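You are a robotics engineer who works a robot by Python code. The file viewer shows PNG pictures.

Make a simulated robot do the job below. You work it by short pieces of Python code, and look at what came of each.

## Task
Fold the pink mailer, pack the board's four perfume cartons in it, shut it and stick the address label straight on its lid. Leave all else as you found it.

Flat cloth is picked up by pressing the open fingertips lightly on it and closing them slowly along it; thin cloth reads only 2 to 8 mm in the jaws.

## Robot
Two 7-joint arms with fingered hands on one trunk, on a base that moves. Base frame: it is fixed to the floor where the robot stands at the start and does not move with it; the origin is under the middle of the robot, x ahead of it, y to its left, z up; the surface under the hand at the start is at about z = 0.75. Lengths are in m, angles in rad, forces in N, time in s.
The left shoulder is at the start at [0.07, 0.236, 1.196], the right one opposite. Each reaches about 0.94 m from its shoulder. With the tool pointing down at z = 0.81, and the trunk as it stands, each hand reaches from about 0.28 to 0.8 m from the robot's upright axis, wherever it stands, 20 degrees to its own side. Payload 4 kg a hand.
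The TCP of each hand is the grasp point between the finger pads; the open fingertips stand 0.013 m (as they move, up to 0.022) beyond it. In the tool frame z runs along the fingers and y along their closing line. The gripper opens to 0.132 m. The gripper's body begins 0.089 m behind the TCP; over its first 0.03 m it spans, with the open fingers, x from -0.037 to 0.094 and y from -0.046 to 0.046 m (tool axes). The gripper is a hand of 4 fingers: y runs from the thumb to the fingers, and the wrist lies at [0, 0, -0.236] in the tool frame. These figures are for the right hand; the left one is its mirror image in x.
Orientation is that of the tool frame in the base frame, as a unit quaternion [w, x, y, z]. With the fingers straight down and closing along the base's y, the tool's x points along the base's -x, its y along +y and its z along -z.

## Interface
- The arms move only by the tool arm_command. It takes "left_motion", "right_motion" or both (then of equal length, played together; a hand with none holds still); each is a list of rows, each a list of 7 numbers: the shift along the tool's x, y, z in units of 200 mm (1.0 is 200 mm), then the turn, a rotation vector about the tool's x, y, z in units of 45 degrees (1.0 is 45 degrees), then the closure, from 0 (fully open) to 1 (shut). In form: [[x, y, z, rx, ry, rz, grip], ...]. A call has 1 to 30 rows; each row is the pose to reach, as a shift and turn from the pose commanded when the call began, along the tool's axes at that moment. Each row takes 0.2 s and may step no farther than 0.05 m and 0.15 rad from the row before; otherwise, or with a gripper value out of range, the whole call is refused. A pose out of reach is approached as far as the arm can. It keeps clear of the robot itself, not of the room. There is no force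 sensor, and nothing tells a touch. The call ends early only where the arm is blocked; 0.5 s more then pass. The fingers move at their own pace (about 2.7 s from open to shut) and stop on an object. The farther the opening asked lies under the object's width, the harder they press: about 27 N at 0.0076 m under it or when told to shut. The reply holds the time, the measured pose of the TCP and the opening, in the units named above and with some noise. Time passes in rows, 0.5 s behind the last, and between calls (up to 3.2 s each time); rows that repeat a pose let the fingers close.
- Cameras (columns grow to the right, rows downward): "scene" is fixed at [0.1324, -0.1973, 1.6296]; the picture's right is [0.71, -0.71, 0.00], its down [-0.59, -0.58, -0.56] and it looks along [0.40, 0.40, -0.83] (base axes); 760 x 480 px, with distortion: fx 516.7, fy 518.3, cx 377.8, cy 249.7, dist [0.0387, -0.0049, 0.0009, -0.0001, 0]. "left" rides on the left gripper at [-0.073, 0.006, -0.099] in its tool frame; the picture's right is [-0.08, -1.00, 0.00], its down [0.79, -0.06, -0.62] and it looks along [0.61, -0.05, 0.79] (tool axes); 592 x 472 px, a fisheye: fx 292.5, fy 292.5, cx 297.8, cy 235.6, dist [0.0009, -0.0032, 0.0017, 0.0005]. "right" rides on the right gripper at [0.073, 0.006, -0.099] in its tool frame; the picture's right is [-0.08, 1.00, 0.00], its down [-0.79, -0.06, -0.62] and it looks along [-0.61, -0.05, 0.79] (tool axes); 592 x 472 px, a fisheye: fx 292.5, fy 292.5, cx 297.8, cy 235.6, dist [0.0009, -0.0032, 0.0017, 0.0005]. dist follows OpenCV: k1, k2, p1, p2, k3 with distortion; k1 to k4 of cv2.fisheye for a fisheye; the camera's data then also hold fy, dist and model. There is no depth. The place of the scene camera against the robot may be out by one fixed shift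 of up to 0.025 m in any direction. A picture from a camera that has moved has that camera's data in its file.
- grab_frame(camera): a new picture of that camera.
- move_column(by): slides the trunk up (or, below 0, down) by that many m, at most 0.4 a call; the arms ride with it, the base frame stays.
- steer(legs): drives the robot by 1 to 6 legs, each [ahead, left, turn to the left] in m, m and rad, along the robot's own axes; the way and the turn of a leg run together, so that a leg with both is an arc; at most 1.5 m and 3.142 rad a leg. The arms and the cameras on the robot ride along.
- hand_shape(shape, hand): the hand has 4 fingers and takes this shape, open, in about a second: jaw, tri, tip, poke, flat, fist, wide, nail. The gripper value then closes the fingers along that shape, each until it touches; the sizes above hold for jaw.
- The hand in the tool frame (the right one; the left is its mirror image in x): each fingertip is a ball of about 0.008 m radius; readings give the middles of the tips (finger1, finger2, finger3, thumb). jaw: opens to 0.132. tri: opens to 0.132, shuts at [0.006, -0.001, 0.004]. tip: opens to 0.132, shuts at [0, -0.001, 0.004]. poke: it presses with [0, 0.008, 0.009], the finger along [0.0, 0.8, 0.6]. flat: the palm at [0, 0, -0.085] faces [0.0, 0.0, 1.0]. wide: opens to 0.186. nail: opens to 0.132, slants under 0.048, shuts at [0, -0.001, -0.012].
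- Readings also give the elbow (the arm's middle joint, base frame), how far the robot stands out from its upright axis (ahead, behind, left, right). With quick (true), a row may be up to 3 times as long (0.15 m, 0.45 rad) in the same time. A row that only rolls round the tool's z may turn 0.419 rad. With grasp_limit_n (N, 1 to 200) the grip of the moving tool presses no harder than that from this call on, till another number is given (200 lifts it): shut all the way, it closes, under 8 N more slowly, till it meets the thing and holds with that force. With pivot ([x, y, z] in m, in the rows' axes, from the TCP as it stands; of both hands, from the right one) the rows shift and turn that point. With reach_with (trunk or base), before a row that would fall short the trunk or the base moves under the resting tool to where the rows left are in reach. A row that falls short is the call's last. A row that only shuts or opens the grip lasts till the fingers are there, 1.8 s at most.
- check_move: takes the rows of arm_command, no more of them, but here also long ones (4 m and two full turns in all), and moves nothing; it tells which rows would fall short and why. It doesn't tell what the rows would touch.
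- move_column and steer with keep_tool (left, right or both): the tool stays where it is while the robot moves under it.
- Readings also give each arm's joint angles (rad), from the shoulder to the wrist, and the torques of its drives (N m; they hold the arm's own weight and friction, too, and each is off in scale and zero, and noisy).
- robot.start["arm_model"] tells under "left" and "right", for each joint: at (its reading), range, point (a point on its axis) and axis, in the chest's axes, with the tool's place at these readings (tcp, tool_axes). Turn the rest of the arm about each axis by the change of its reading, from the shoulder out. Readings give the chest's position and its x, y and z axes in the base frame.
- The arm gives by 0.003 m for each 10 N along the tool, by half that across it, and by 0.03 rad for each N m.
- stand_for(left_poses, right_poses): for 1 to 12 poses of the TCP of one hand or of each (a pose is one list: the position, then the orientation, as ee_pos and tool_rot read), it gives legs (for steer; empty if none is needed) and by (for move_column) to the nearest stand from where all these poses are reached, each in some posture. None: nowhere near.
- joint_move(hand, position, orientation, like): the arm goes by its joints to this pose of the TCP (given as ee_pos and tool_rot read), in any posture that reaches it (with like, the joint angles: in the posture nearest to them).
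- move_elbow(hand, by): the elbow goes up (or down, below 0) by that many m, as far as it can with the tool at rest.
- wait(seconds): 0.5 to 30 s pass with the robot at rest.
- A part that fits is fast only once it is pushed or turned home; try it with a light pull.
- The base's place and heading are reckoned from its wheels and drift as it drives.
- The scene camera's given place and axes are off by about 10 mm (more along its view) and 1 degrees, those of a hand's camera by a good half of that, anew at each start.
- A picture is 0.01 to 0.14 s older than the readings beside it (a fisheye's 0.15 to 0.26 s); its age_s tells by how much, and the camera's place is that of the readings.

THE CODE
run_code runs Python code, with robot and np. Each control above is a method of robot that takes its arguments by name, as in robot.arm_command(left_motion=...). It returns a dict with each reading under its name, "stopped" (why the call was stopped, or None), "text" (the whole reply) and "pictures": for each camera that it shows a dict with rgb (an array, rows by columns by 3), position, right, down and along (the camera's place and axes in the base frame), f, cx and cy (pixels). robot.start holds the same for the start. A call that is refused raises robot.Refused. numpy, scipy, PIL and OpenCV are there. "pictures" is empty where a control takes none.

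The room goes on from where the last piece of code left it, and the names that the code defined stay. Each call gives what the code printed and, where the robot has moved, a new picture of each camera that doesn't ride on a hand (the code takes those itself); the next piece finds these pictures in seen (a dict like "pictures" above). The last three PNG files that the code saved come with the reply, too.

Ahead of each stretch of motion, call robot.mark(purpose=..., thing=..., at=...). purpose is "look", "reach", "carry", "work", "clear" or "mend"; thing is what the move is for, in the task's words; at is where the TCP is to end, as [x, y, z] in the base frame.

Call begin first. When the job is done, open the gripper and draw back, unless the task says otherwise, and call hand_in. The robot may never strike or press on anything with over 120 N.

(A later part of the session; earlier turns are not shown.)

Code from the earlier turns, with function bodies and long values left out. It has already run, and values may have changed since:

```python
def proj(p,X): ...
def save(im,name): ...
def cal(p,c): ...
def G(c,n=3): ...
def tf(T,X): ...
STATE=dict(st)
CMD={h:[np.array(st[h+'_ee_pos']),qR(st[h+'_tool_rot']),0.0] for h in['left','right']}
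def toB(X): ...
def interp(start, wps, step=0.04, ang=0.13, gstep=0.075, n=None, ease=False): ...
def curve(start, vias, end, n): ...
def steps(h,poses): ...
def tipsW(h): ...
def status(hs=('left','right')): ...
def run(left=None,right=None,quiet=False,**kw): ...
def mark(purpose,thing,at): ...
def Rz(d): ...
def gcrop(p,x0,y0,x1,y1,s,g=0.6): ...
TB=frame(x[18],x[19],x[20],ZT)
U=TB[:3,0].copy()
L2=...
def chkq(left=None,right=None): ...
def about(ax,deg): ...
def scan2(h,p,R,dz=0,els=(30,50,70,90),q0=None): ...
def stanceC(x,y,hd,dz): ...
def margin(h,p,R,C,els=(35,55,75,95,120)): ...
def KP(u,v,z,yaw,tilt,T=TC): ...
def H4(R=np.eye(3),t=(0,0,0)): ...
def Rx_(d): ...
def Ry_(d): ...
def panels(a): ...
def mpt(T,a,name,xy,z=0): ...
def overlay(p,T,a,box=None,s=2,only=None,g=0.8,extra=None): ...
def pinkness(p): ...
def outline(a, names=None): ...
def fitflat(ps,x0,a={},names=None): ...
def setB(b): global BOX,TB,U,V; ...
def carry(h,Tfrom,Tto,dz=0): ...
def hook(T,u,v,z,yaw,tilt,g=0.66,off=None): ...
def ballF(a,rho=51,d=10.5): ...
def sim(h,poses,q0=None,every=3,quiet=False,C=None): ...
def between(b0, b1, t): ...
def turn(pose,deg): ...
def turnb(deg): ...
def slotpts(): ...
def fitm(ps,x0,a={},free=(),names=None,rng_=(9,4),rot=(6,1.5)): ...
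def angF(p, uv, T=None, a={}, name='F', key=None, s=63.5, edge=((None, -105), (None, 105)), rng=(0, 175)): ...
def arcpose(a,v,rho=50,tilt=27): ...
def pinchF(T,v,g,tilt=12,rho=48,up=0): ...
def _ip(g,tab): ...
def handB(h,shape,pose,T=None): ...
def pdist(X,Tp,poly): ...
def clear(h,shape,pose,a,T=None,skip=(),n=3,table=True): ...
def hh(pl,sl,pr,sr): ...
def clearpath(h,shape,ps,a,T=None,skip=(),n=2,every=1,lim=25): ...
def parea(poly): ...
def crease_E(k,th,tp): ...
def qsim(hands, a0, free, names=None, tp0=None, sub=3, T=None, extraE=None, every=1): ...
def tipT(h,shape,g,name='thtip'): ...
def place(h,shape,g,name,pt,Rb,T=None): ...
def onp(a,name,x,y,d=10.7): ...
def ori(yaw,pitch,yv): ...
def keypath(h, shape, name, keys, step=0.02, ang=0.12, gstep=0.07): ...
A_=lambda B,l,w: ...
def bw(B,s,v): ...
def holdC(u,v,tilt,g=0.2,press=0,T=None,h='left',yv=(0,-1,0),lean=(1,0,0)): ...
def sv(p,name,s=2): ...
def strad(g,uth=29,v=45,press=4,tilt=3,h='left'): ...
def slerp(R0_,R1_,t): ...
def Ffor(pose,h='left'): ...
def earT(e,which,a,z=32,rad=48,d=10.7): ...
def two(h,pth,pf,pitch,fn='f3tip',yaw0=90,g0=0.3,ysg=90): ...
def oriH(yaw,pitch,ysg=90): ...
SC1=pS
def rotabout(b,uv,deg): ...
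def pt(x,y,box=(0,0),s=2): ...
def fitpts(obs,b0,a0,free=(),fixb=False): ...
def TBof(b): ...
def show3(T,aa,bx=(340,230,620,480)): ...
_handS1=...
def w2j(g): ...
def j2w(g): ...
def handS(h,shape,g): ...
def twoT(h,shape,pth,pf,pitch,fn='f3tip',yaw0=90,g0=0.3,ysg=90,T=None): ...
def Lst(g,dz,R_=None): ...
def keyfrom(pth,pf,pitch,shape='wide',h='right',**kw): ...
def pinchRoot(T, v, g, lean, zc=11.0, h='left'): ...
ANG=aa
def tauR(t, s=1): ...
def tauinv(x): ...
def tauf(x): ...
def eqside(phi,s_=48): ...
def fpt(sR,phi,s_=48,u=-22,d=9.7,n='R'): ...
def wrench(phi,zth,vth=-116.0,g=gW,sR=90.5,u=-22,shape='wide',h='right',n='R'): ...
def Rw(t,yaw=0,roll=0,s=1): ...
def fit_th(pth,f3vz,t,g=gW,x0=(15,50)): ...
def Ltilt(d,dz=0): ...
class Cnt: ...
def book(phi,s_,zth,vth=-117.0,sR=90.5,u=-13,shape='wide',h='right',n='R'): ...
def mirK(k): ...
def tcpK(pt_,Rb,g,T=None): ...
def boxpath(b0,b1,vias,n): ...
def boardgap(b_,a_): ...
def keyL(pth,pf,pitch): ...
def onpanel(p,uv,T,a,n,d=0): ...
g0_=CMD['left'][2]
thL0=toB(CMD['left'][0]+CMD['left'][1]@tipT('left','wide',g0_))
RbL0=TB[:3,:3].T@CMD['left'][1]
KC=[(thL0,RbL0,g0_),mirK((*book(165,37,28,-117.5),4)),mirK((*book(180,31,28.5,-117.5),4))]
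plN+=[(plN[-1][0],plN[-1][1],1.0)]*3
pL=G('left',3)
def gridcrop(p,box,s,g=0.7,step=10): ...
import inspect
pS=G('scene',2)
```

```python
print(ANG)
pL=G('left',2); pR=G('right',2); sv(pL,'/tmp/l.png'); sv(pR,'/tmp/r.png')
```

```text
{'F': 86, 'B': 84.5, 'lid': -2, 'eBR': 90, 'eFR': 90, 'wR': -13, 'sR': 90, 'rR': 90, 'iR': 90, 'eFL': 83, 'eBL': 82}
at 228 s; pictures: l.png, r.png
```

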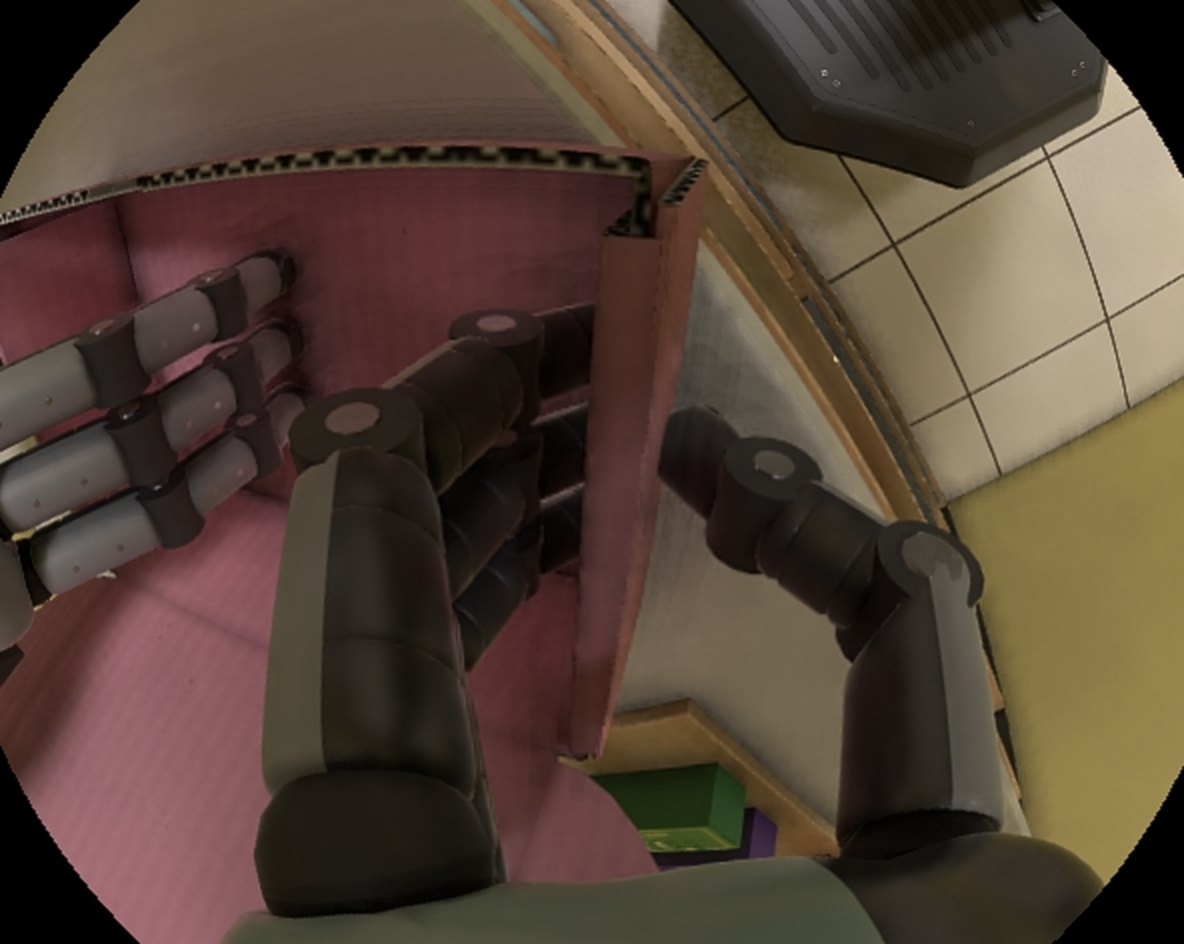

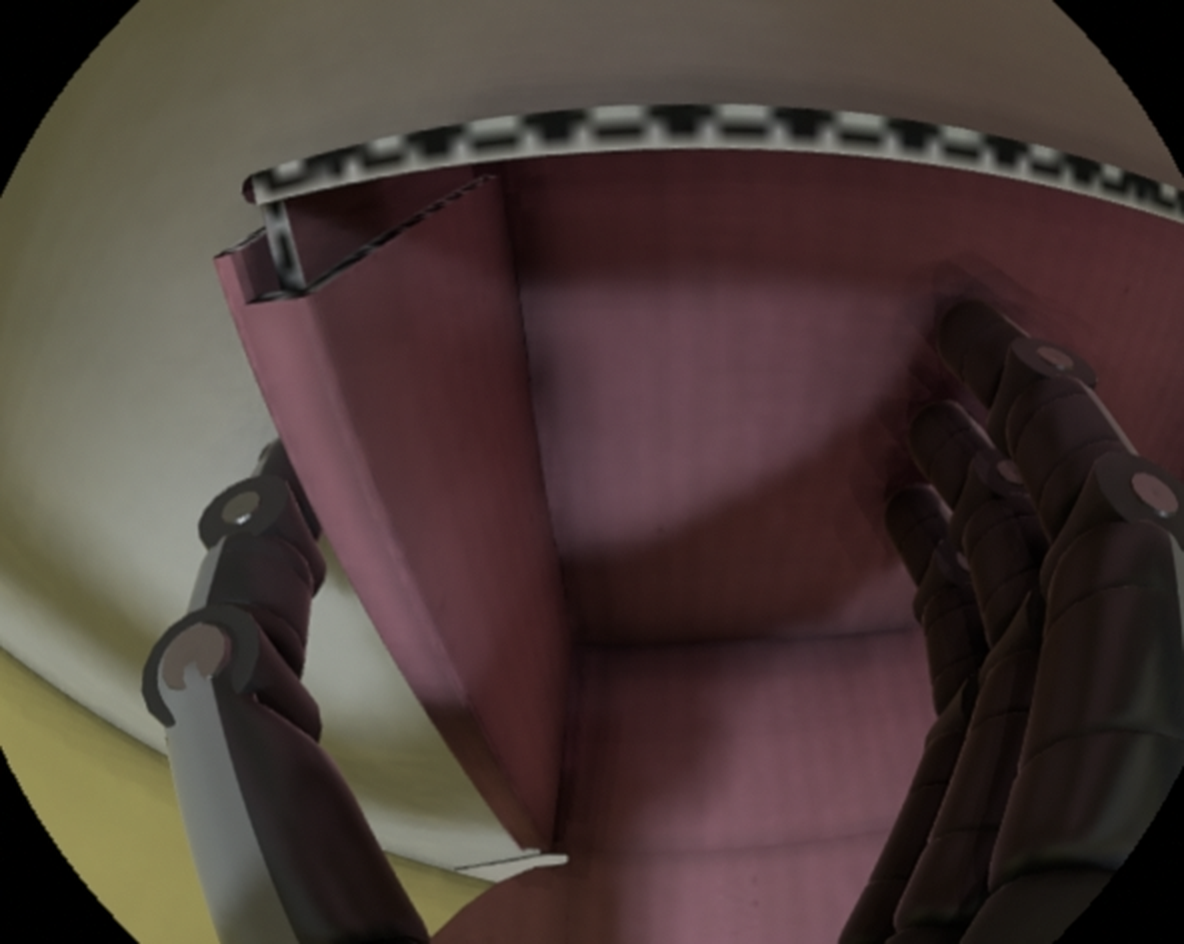

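```python
ANG.update({'sL':90,'rL':90,'iL':90,'eFL':90,'eBL':90,'wL':0,'flap':0})
save(gcrop(SC1,200,90,420,300,6,0.7),'/tmp/a.png')
L2c=cal(L2,'left'); sv(L2c,'/tmp/b.png')
print(L2c['position'],L2c['along'])
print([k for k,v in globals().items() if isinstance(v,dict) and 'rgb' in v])
save(gcrop(pS,300,0,520,220,6,0.9),'/tmp/c.png')
```

```text
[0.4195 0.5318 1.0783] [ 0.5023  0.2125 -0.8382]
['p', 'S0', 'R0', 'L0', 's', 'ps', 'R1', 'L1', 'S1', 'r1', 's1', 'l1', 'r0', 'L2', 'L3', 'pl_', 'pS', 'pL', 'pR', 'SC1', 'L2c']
at 228 s; pictures: a.png, b.png, c.png
```

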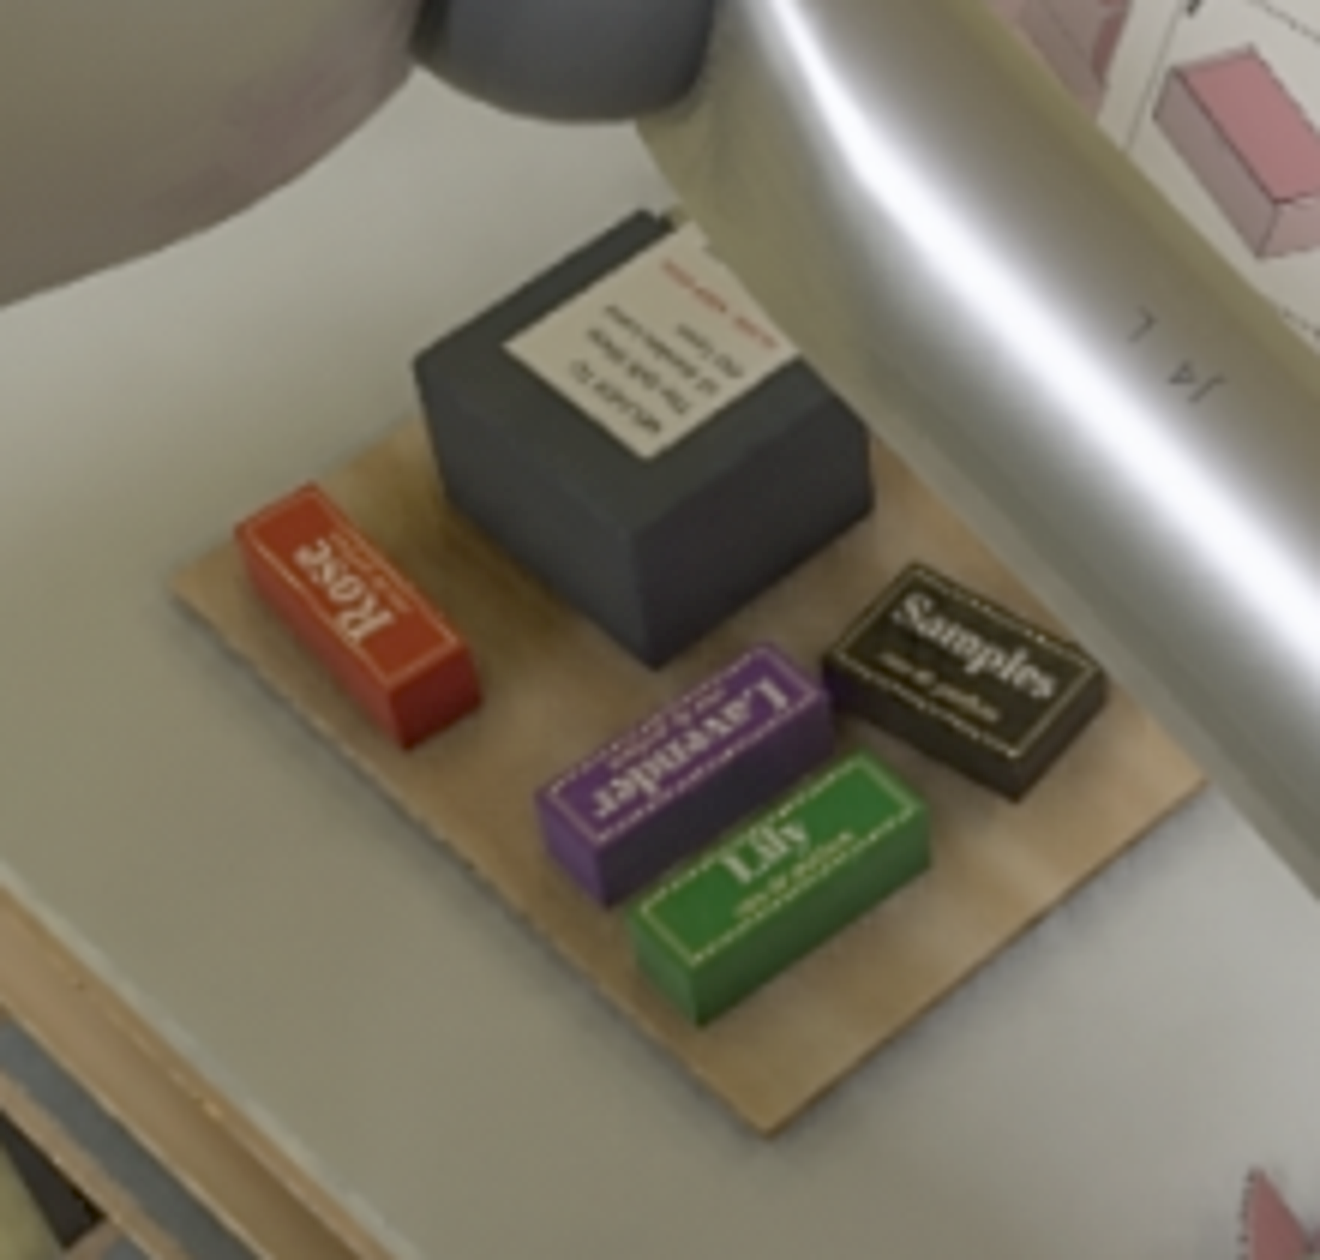

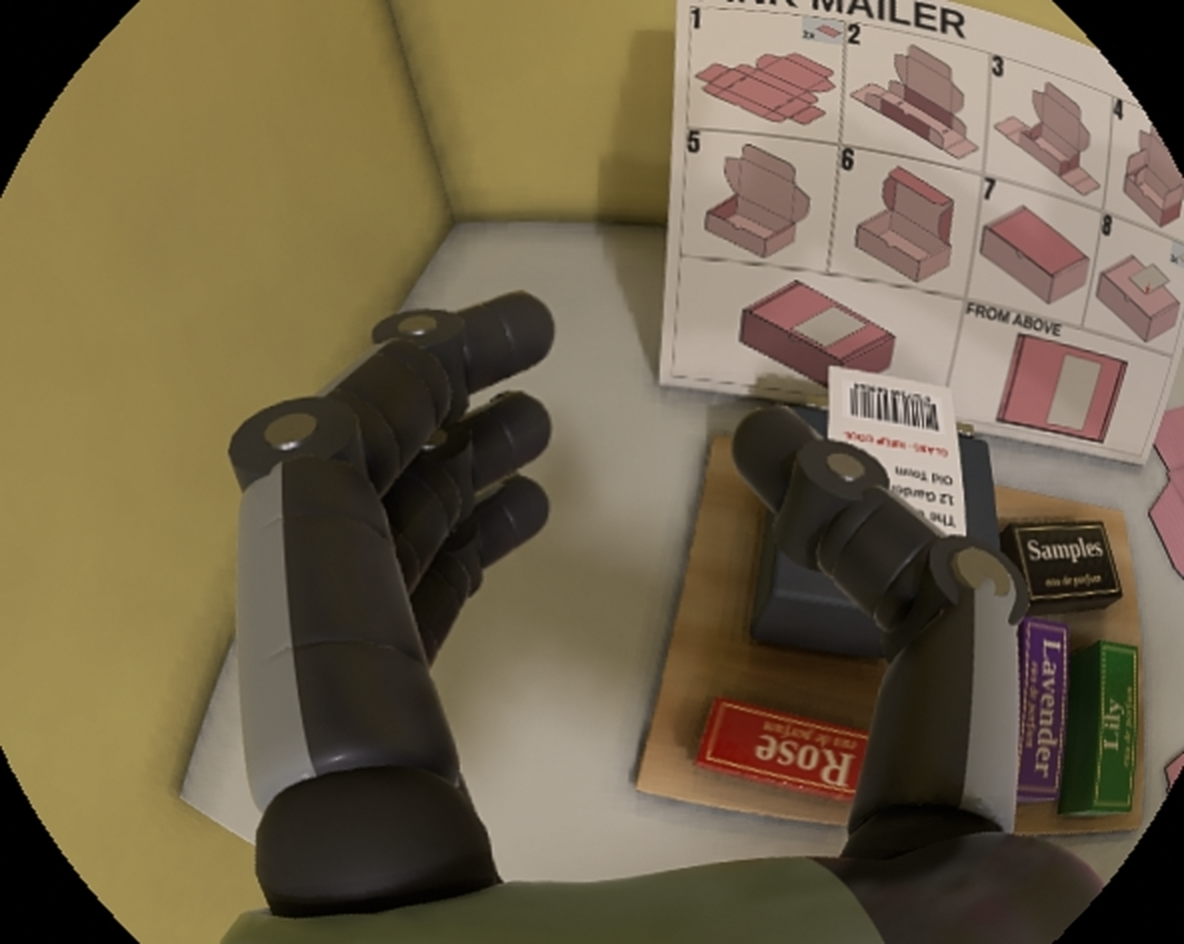

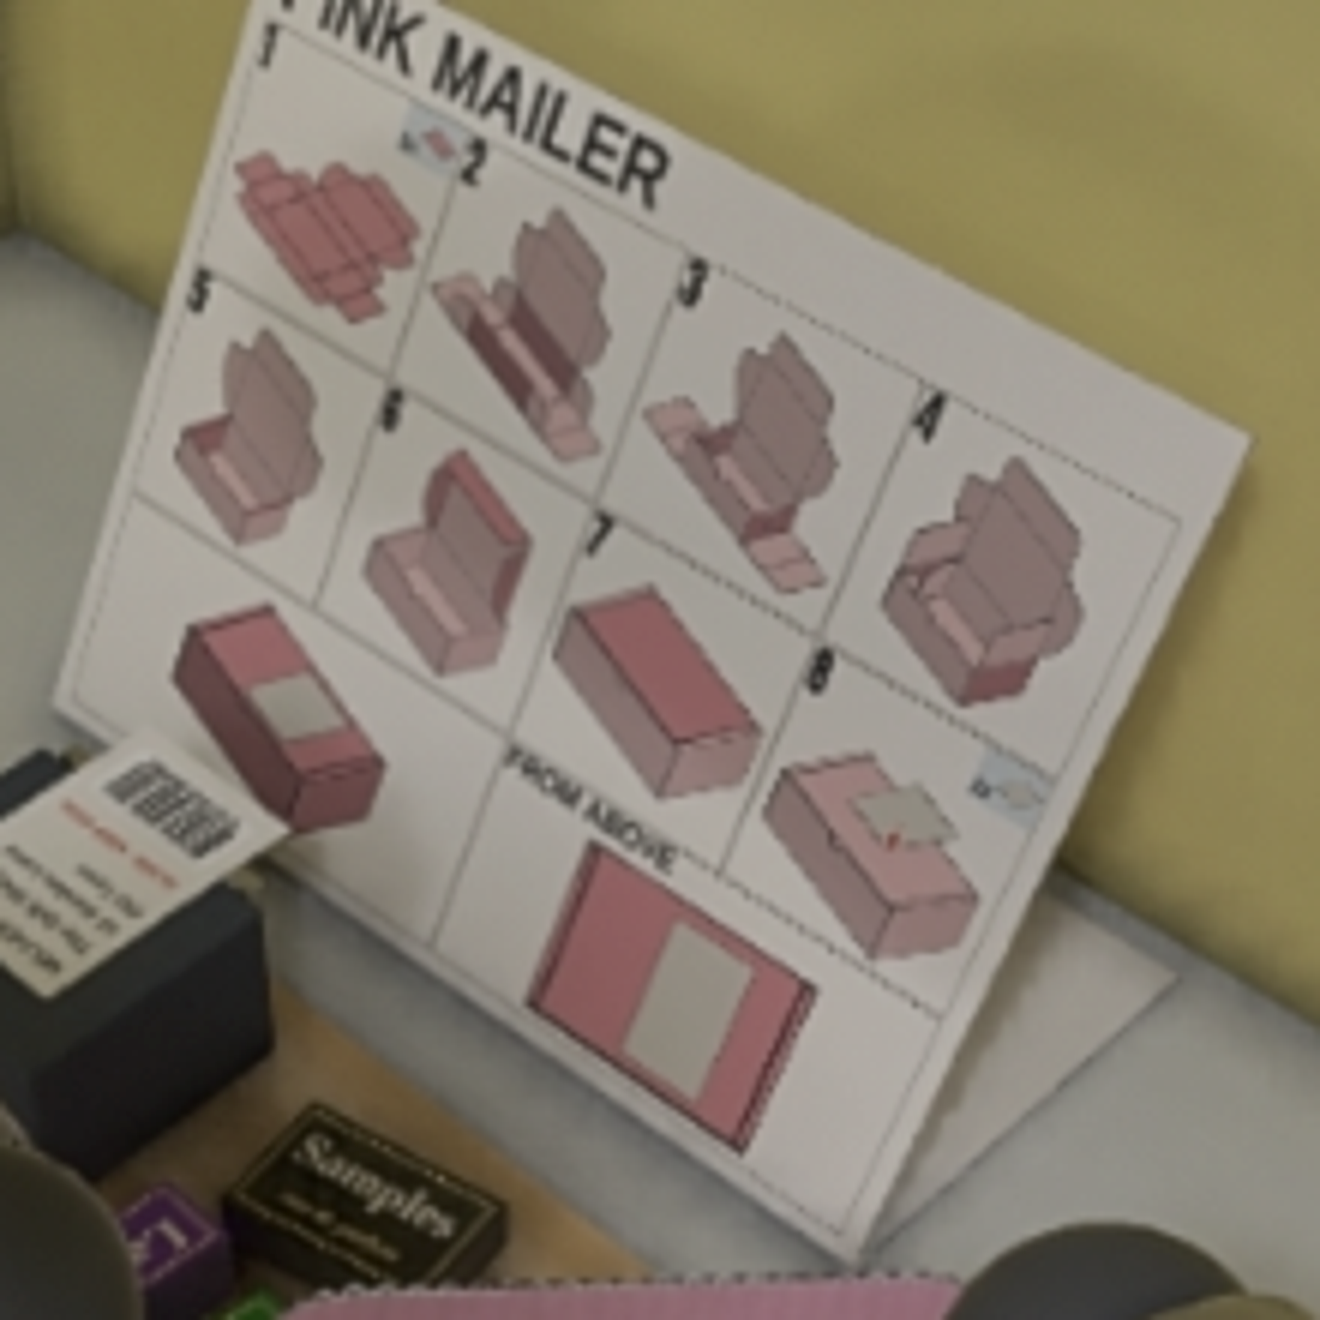

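```python
save(gcrop(L2c,480,240,590,430,7,0.6),'/tmp/a.png')
save(gcrop(L2c,305,170,505,420,5,0.6),'/tmp/b.png')
save(gcrop(pS,260,110,370,210,12,0.6),'/tmp/c.png')
```

```text
at 228 s; pictures: a.png, b.png, c.png
```

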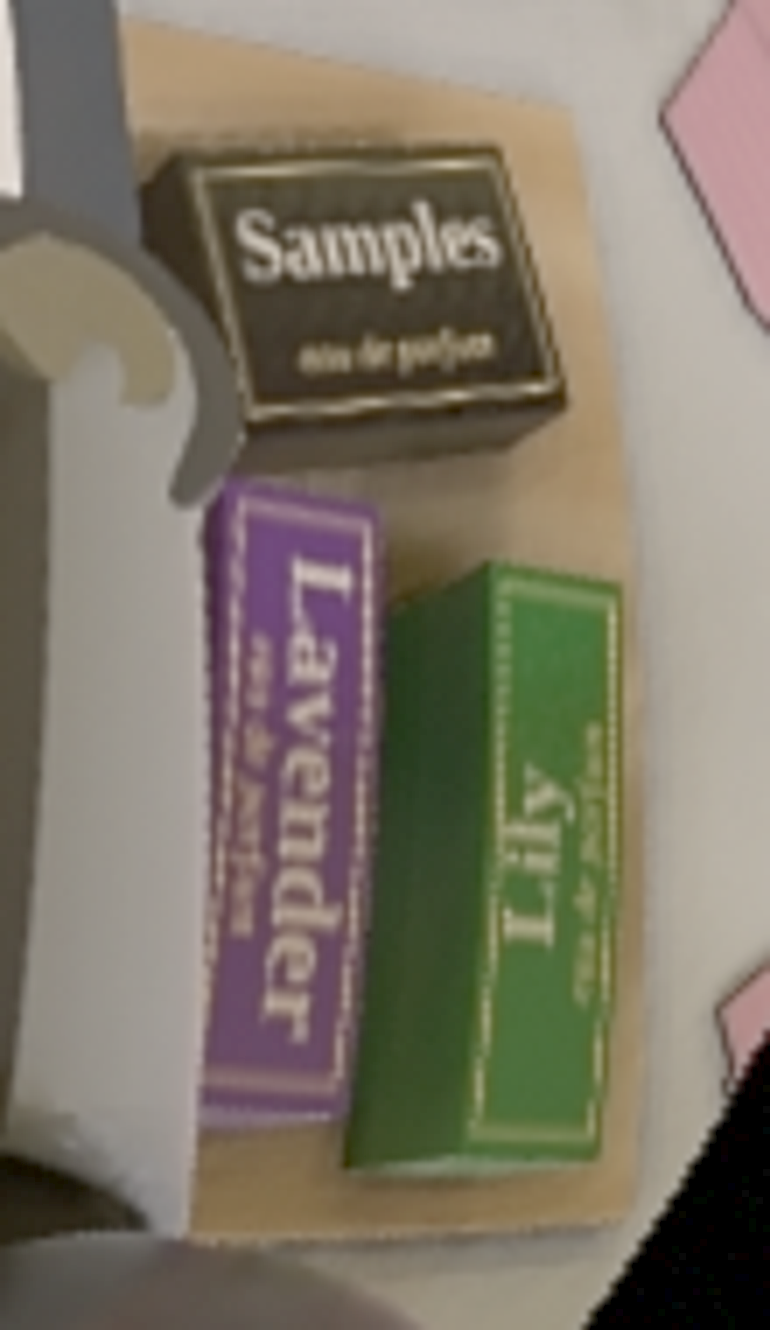

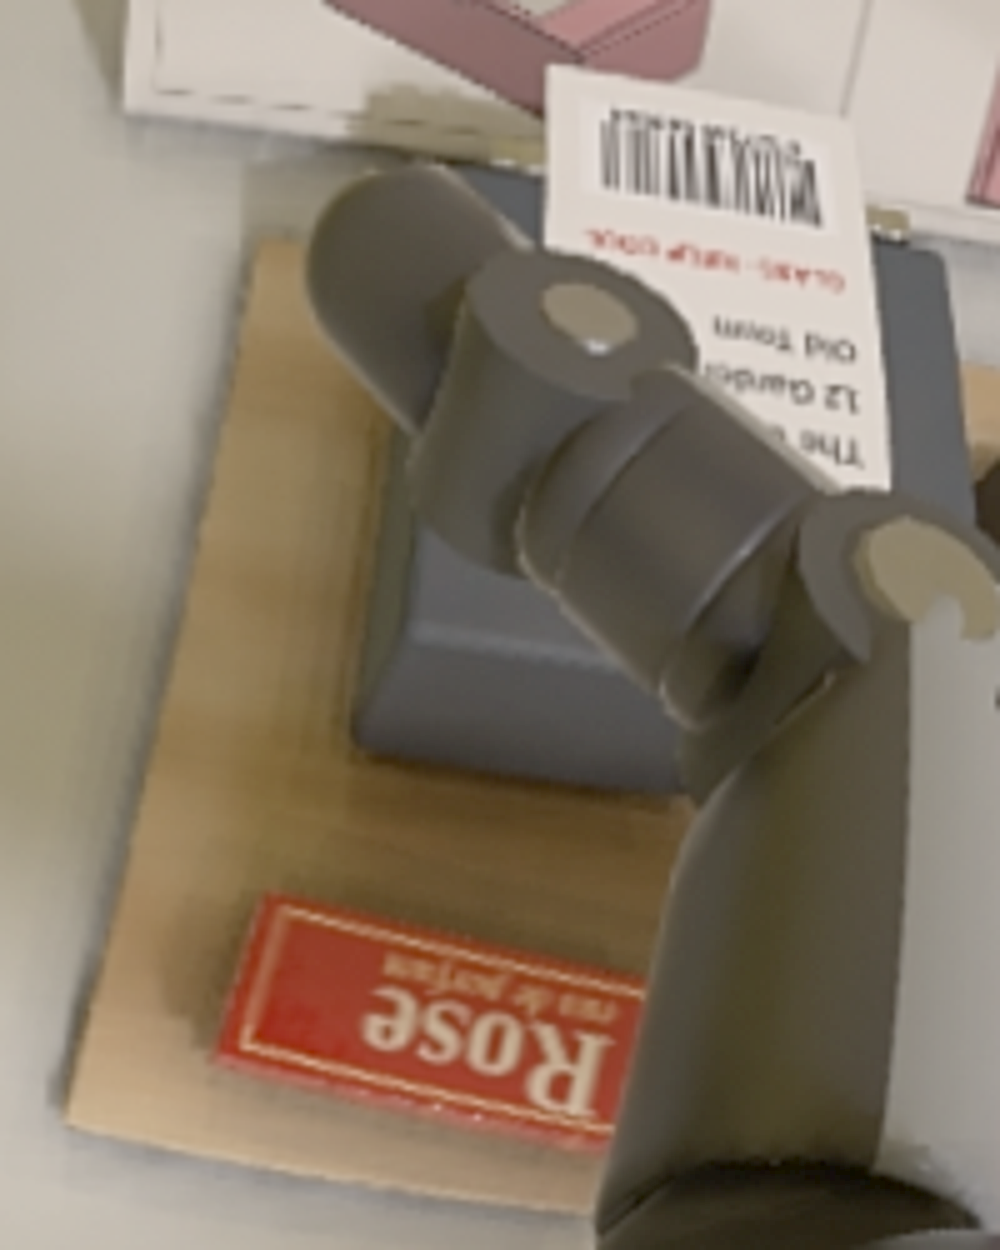

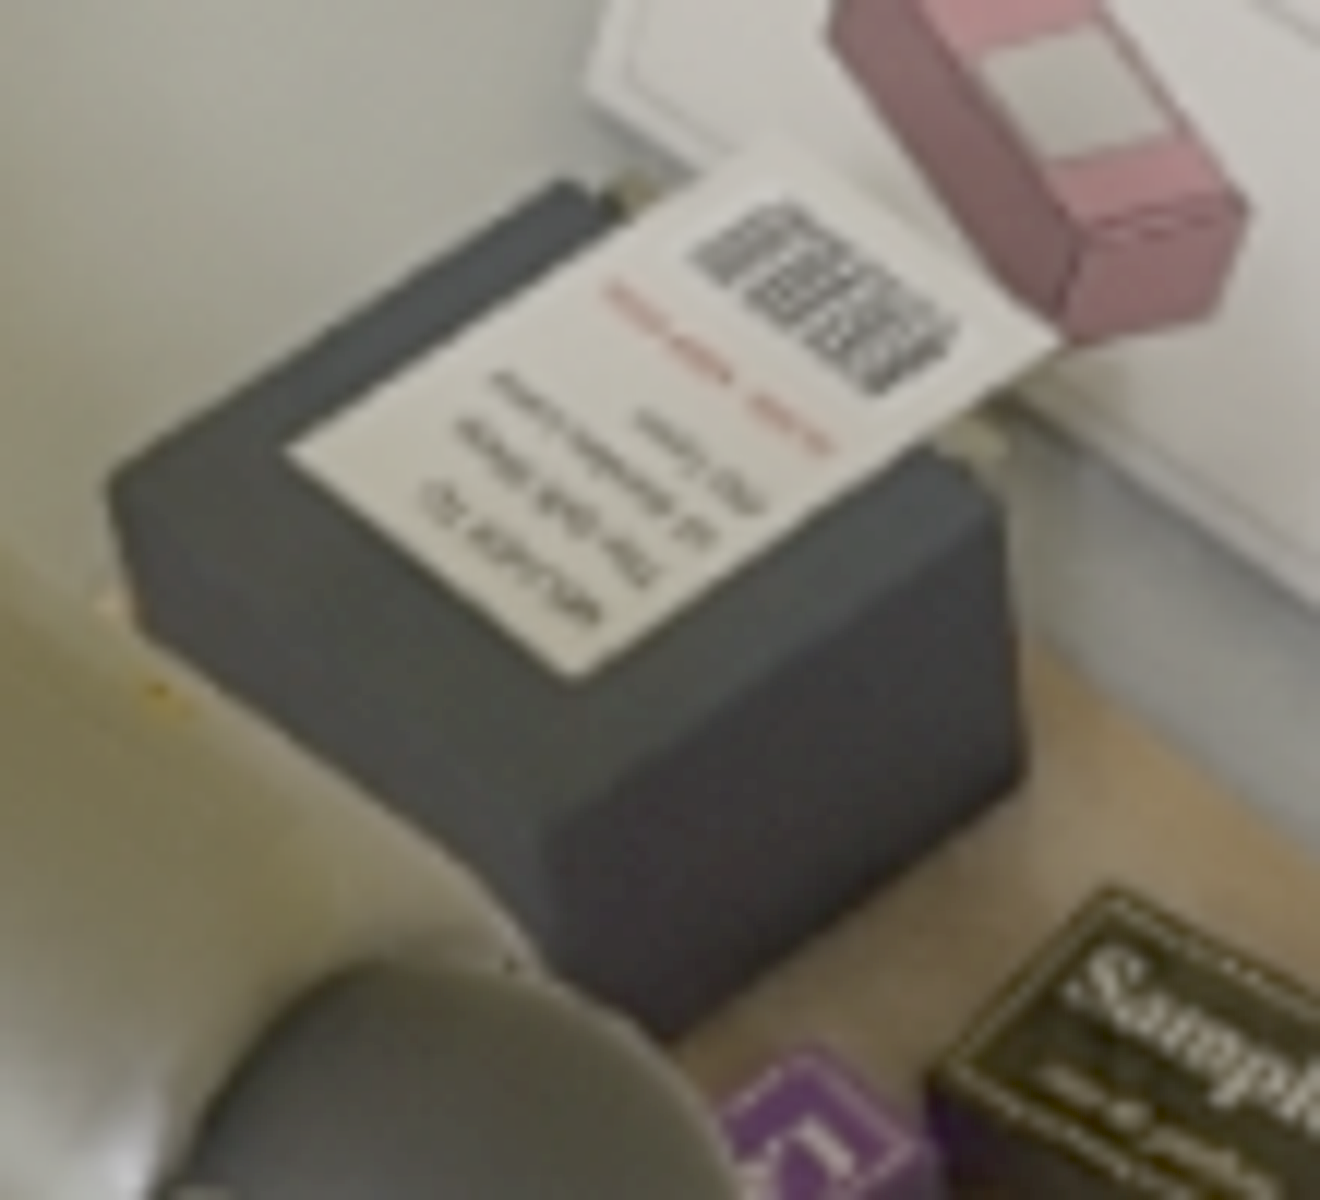

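```python
from scipy.optimize import least_squares
sA=lambda x,y:(SC1,pt(x,y,(280,175),10)); sB=lambda x,y:(SC1,pt(x,y,(220,150),10)); lA=lambda x,y:(L2c,pt(x,y,(480,240),7)); lB=lambda x,y:(L2c,pt(x,y,(305,170),5))
pS228=pS; sC=lambda x,y:(pS228,pt(x,y,(260,110),12))
OBS={'lav':[(sA(92,478),-1,1,1),(sA(478,215),1,1,1),(sA(585,305),1,-1,1),(sA(200,565),-1,-1,1),(sA(212,665),-1,-1,0),(sA(592,400),1,-1,0),(lA(228,478),1,1,1),(lA(383,505),1,-1,1),(lA(345,1113),-1,-1,1)],
'lily':[(sA(245,665),-1,1,1),(sA(643,395),1,1,1),(sA(748,492),1,-1,1),(sA(355,770),-1,-1,1),(sA(367,862),-1,-1,0),(sA(752,595),1,-1,0),(lA(492,563),1,1,1),(lA(622,583),1,-1,1),(lA(598,1157),-1,-1,1),(lA(462,1157),-1,1,1),(lA(345,1167),-1,1,0),(lA(392,605),1,1,0)],
'sam':[(sA(570,250),-1,1,1),(sA(725,85),1,1,1),(sA(1047,265),1,-1,1),(sA(892,425),-1,-1,1),(sA(893,487),-1,-1,0),(sA(578,315),-1,1,0),(lA(185,153),1,1,1),(lA(500,148),1,-1,1),(lA(568,405),-1,-1,1),(lA(245,432),-1,1,1),(lA(510,448),-1,-1,0),(lA(145,190),1,1,0)],
'rose':[(sB(190,280),-1,1,1),(sB(322,200),1,1,1),(sB(578,468),1,-1,1),(sB(450,548),-1,-1,1),(sB(478,650),-1,-1,0),(sB(605,575),1,-1,0),(lB(265,893),1,1,1),(lB(217,1062),-1,1,1)],
'disp':[(sC(105,480),-1,1,1),(sC(545,830),-1,-1,1),(sC(1000,495),1,-1,1),(sC(565,175),1,1,1),(sC(1025,775),1,-1,0),(sC(665,1040),-1,-1,0),(lB(945,255),1,-1,1),(lB(400,645),-1,1,1),(lB(353,745),-1,1,0)],
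'label':[(sC(285,453),-1,1,1),(sC(572,683),-1,-1,1),(sC(1065,333),1,-1,1),(sC(775,128),1,1,1),(lB(547,65),1,1,1),(lB(851,120),1,-1,1)],
'board':[(sA(478,1040),-1,-1,0),(lA(572,107),1,-1,0),(lA(632,1218),-1,-1,0),(lB(258,238),1,1,0),(lB(65,1125),-1,1,0)]}
X0={'lav':[480,335,0,90,35,35],'lily':[470,280,0,90,35,35],'sam':[590,290,10,55,80,25],'rose':[450,480,0,35,90,35],'disp':[575,445,0,110,110,80],'label':[600,445,0,110,75,82],'board':[530,385,0,230,340,0]}
def corner(x,zb,sx,sy,t): return np.r_[x[:2]+Rz(x[2])[:2,:2]@[sx*x[3]/2,sy*x[4]/2],zb+t*x[5]]/1000
KS=list(OBS)
def res(z,pr=False):
    o=[]
    for i,k in enumerate(KS):
        e=np.array([proj(p_,corner(z[1+6*i:7+6*i],z[0],sx,sy,t)[None])[0]-uv for (p_,uv),sx,sy,t in OBS[k]]); o.append(e.ravel()*(0.4 if k=='disp' else 1))
        if pr: print(k,np.round(z[1+6*i:7+6*i],1),'rms',np.round(np.sqrt((e**2).mean()),2))
    o.append([z[-1]*0.1]); return np.concatenate(o)
so=least_squares(res,np.r_[758,np.concatenate([X0[k] for k in KS])].astype(float)); print(so.x[0]); res(so.x,True)
CUB={k:so.x[1+6*i:7+6*i].copy() for i,k in enumerate(KS)}; ZB=so.x[0]
```

```text
762.7850731529575
lav [486.6 332.5  -4.1  99.2  32.5  32.7] rms 0.58
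lily [476.9 274.5  -4.9  99.1  32.6  32.3] rms 0.67
sam [583.6 295.8   8.1  54.4  81.6  19.9] rms 0.83
rose [452.5 469.   -6.   33.4  98.2  32.4] rms 0.41
disp [569.9 442.6   0.9 103.6 119.1  70.3] rms 1.65
label [597.9 441.8  -0.6 116.3  76.   73.7] rms 0.24
board [533.1 380.3  -1.4 227.7 326.5   0. ] rms 0.81
at 228 s; pictures: none, as the robot has not moved
```

```python
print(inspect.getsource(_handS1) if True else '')
S,N_=handS('left','jaw',0.25); print(sorted(set(N_)))
def gap(g): return (tipT('left','jaw',g,'f2tip')[1]-tipT('left','jaw',g,'thtip')[1])*1000-16
gs=np.linspace(0,1,101); gaps=np.array([gap(g) for g in gs]); g4=lambda w: float(np.interp(-w,-gaps,gs))
for w in (33,41,54,62,82,90,99,107,115):
    g=g4(w); S,N_=handS('left','jaw',g); tz=tipT('left','jaw',g,'f2tip')[2]*1000; o=[]
    for up in (0,10,20,30,40,50,60,80,100):
        z=tz-up; dz=np.abs(S[:,2]-z); m=dz<S[:,3]; rr=np.sqrt(S[m,3]**2-dz[m]**2)
        o.append((up,int(round((S[m,1]-rr).min())),int(round((S[m,1]+rr).max()))))
    print(w,round(g,3),round(tz,1),o)
print(round(j2w(0.3),3),round(j2w(0.0),3))
```

```text
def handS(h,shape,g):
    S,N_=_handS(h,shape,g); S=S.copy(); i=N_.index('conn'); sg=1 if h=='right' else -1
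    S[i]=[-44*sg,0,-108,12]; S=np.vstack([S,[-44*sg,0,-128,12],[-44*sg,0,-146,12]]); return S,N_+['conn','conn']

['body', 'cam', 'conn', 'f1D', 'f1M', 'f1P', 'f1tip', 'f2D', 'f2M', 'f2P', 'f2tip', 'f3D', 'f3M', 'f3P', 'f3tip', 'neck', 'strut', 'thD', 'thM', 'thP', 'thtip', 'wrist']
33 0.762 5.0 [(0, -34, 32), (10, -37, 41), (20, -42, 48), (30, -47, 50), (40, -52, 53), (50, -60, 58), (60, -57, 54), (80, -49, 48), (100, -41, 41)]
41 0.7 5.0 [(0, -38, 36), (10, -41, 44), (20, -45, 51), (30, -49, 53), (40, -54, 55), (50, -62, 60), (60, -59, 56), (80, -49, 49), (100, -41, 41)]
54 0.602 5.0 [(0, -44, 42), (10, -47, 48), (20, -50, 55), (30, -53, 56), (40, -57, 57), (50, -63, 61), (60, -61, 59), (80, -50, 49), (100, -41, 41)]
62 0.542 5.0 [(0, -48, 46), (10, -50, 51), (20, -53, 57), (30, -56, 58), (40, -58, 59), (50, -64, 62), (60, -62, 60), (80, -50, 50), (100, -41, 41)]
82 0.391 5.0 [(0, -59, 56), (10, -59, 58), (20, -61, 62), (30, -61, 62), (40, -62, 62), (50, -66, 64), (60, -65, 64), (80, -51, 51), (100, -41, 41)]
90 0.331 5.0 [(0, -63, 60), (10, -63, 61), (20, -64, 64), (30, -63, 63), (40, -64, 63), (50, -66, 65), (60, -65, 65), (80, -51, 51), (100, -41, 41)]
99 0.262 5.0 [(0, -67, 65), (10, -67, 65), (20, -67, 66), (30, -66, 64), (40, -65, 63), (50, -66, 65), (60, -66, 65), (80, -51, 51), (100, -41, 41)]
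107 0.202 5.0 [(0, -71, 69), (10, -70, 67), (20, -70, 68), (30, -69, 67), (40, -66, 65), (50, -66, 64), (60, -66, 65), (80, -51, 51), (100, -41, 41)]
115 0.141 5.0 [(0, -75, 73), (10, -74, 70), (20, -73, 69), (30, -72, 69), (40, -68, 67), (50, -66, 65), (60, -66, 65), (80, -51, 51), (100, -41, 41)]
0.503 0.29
at 228 s; pictures: none, as the robot has not moved
```

```python
print(robot.start['arm_model']['left'])
pl,Rl,gl=CMD['left']; th=tipsW('left')[3]
D=about(U,7)
print('finger dz',np.round((D@(tipsW('left')[1]-th)-(tipsW('left')[1]-th))*1000,1))
seat=(th+D@(pl-th)-[0,0,0.001],D@Rl,1.0)
B1=np.array([0.455,-0.02,0.0]); T1=TBof(B1)
Lseat=interp(CMD['left'],[(*seat,2),(*seat,1),(seat[0]+[0,0,0.0015],seat[1],1.0,1)])
hold=Lseat[-1]
def carryP(P,Tf,Tt): D_=Tt@np.linalg.inv(Tf); return (tf(D_,P[0]),D_[:3,:3]@P[1],P[2])
bp=boxpath(BOX,B1,[(0.445,0.01)],10)
Lmove=[carryP(hold,TB,TBof(b_)) for b_ in bp]
pr,Rr,gr=CMD['right']
RS=tcpK((10,-240,175),tauR(30,1),gr,T1)
Rup=interp(CMD['right'],[(pr+[0,0,0.012],Rr,gr,1),(pr+[0,0,0.04],Rr,gr,1),(pr+[0,0,0.07],Rr,gr,1)])
Rgo=curve(Rup[-1],[Rup[-1][0]+[0,0,0.06]-0.02*U,RS[0]+[-0.01,0.05,0.01]],RS,10)
Rp=[tuple(CMD['right'])]*3+Rup+Rgo
Lp=Lseat+[hold]*5+Lmove
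Ts=[TB]*9+[TBof(b_) for b_ in bp]
for i,P in enumerate(Rp+[Rp[-1]]*(len(Lp)-len(Rp))): print(i,clear('right','wide',P,ANG,Ts[i],n=2))
print(hh(Lp,'wide',Rp,'wide')); print(chkq(Lp,Rp)); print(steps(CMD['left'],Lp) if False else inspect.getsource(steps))
```

```text
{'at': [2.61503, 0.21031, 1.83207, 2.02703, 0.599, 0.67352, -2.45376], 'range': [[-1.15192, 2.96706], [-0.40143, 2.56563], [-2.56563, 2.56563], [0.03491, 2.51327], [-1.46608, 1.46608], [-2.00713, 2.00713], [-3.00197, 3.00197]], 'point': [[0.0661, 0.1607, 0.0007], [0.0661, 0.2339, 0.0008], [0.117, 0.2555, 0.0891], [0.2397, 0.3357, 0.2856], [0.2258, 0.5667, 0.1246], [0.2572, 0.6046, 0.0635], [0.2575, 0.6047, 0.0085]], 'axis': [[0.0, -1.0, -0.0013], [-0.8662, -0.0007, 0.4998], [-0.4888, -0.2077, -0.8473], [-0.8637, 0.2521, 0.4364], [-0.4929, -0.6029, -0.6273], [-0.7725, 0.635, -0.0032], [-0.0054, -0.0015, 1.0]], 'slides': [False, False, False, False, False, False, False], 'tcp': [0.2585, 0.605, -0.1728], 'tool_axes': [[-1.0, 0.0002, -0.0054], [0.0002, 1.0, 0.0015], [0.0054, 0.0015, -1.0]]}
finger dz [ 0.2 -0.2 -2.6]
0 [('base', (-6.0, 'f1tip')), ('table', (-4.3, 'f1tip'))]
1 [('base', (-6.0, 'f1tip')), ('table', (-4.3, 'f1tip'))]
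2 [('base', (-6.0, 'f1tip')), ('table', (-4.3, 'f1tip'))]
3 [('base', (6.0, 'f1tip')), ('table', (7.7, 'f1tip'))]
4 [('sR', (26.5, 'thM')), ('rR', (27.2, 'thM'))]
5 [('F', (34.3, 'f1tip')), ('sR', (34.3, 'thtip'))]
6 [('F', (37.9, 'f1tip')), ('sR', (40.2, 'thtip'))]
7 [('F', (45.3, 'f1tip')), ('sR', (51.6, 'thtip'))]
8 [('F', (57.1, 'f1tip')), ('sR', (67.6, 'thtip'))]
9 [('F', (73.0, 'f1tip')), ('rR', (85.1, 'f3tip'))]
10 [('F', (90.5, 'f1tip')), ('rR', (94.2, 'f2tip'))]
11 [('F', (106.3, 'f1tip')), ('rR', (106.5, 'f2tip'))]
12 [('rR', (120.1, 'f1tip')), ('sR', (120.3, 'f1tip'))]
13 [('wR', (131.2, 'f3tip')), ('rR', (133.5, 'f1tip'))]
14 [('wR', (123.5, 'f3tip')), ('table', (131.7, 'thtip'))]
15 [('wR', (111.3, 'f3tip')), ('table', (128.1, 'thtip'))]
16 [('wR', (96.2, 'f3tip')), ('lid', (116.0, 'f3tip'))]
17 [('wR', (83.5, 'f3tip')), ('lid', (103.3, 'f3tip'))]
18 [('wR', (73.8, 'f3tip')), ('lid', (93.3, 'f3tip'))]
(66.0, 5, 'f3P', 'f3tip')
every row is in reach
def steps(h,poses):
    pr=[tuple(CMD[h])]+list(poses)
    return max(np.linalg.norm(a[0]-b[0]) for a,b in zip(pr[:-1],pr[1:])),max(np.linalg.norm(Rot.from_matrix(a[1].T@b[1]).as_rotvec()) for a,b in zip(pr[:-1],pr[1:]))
at 228 s; pictures: scene
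```

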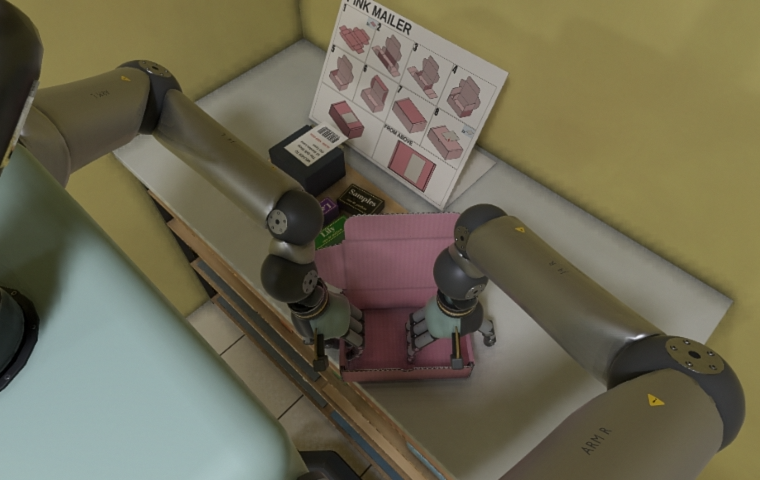

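```python
print(steps('left',Lp),steps('right',Rp))
mark('work','left side wall of the pink mailer',seat[0])
r=run(left=Lseat)
mark('carry','pink mailer',Lmove[-1][0])
r=run(left=[hold]*5+Lmove,right=Rup+Rgo)
setB(B1)
pS=G('scene',2); pL=G('left',2); pR=G('right',2)
show3(TB,ANG,(380,180,660,420))
```

```text
(np.float64(0.012998075566782894), np.float64(0.09465967731116448)) (np.float64(0.03622486217876788), np.float64(0.1166815077813552))
["left joints allow a turn about the tool's z of: [5.411, -0.698]"]
t 228.7
left B [-13.  103.1  33.4] dev [ 0.  -1.7 -1.4] rot dev [-0.1 -0.   0. ] w 0.0148 g 1.0
   tips [[-35.9, 90.7, 30.8], [-12.0, 91.9, 31.9], [9.5, 91.9, 31.8], [-13.1, 113.4, 31.2]]
   q [1.093, 0.569, -1.761, 2.107, -1.271, -0.658, 2.251] tau [15.8, -0.85, 7.74, 5.13, 0.61, -0.48, 0.01]
["left joints allow a turn about the tool's z of: [4.538, -1.92]", "right joints allow a turn about the tool's z of: [2.269, -3.665]"]
t 233.3
left B [58.1 25.7 35.3] dev [0.8 1.4 0.5] rot dev [-0.1  0.1  0. ] w 0.0135 g 1.0
   tips [[33.2, 33.4, 32.7], [49.7, 17.8, 33.0], [65.8, 1.1, 32.3], [65.3, 33.0, 33.1]]
   q [1.229, 0.531, -1.758, 1.765, -1.141, -0.314, 1.166] tau [16.87, -0.33, 6.8, 2.75, 0.17, -0.02, 0.01]
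right B [-174.3 -233.8  175.4] dev [-1.7  0.   0.4] rot dev [ 0.   0.  -0.1] w 0.1196 g 0.361
   tips [[-146.5, -174.6, 203.9], [-130.8, -191.8, 204.5], [-114.6, -206.8, 205.2], [-215.2, -274.6, 137.1]]
   q [1.426, 1.223, -1.679, 1.899, -1.023, 0.283, 0.695] tau [14.35, 2.46, 9.28, -0.54, 0.67, 0.63, 0.0]
at 233 s; pictures: scene, S.png, L.png, R.png
```

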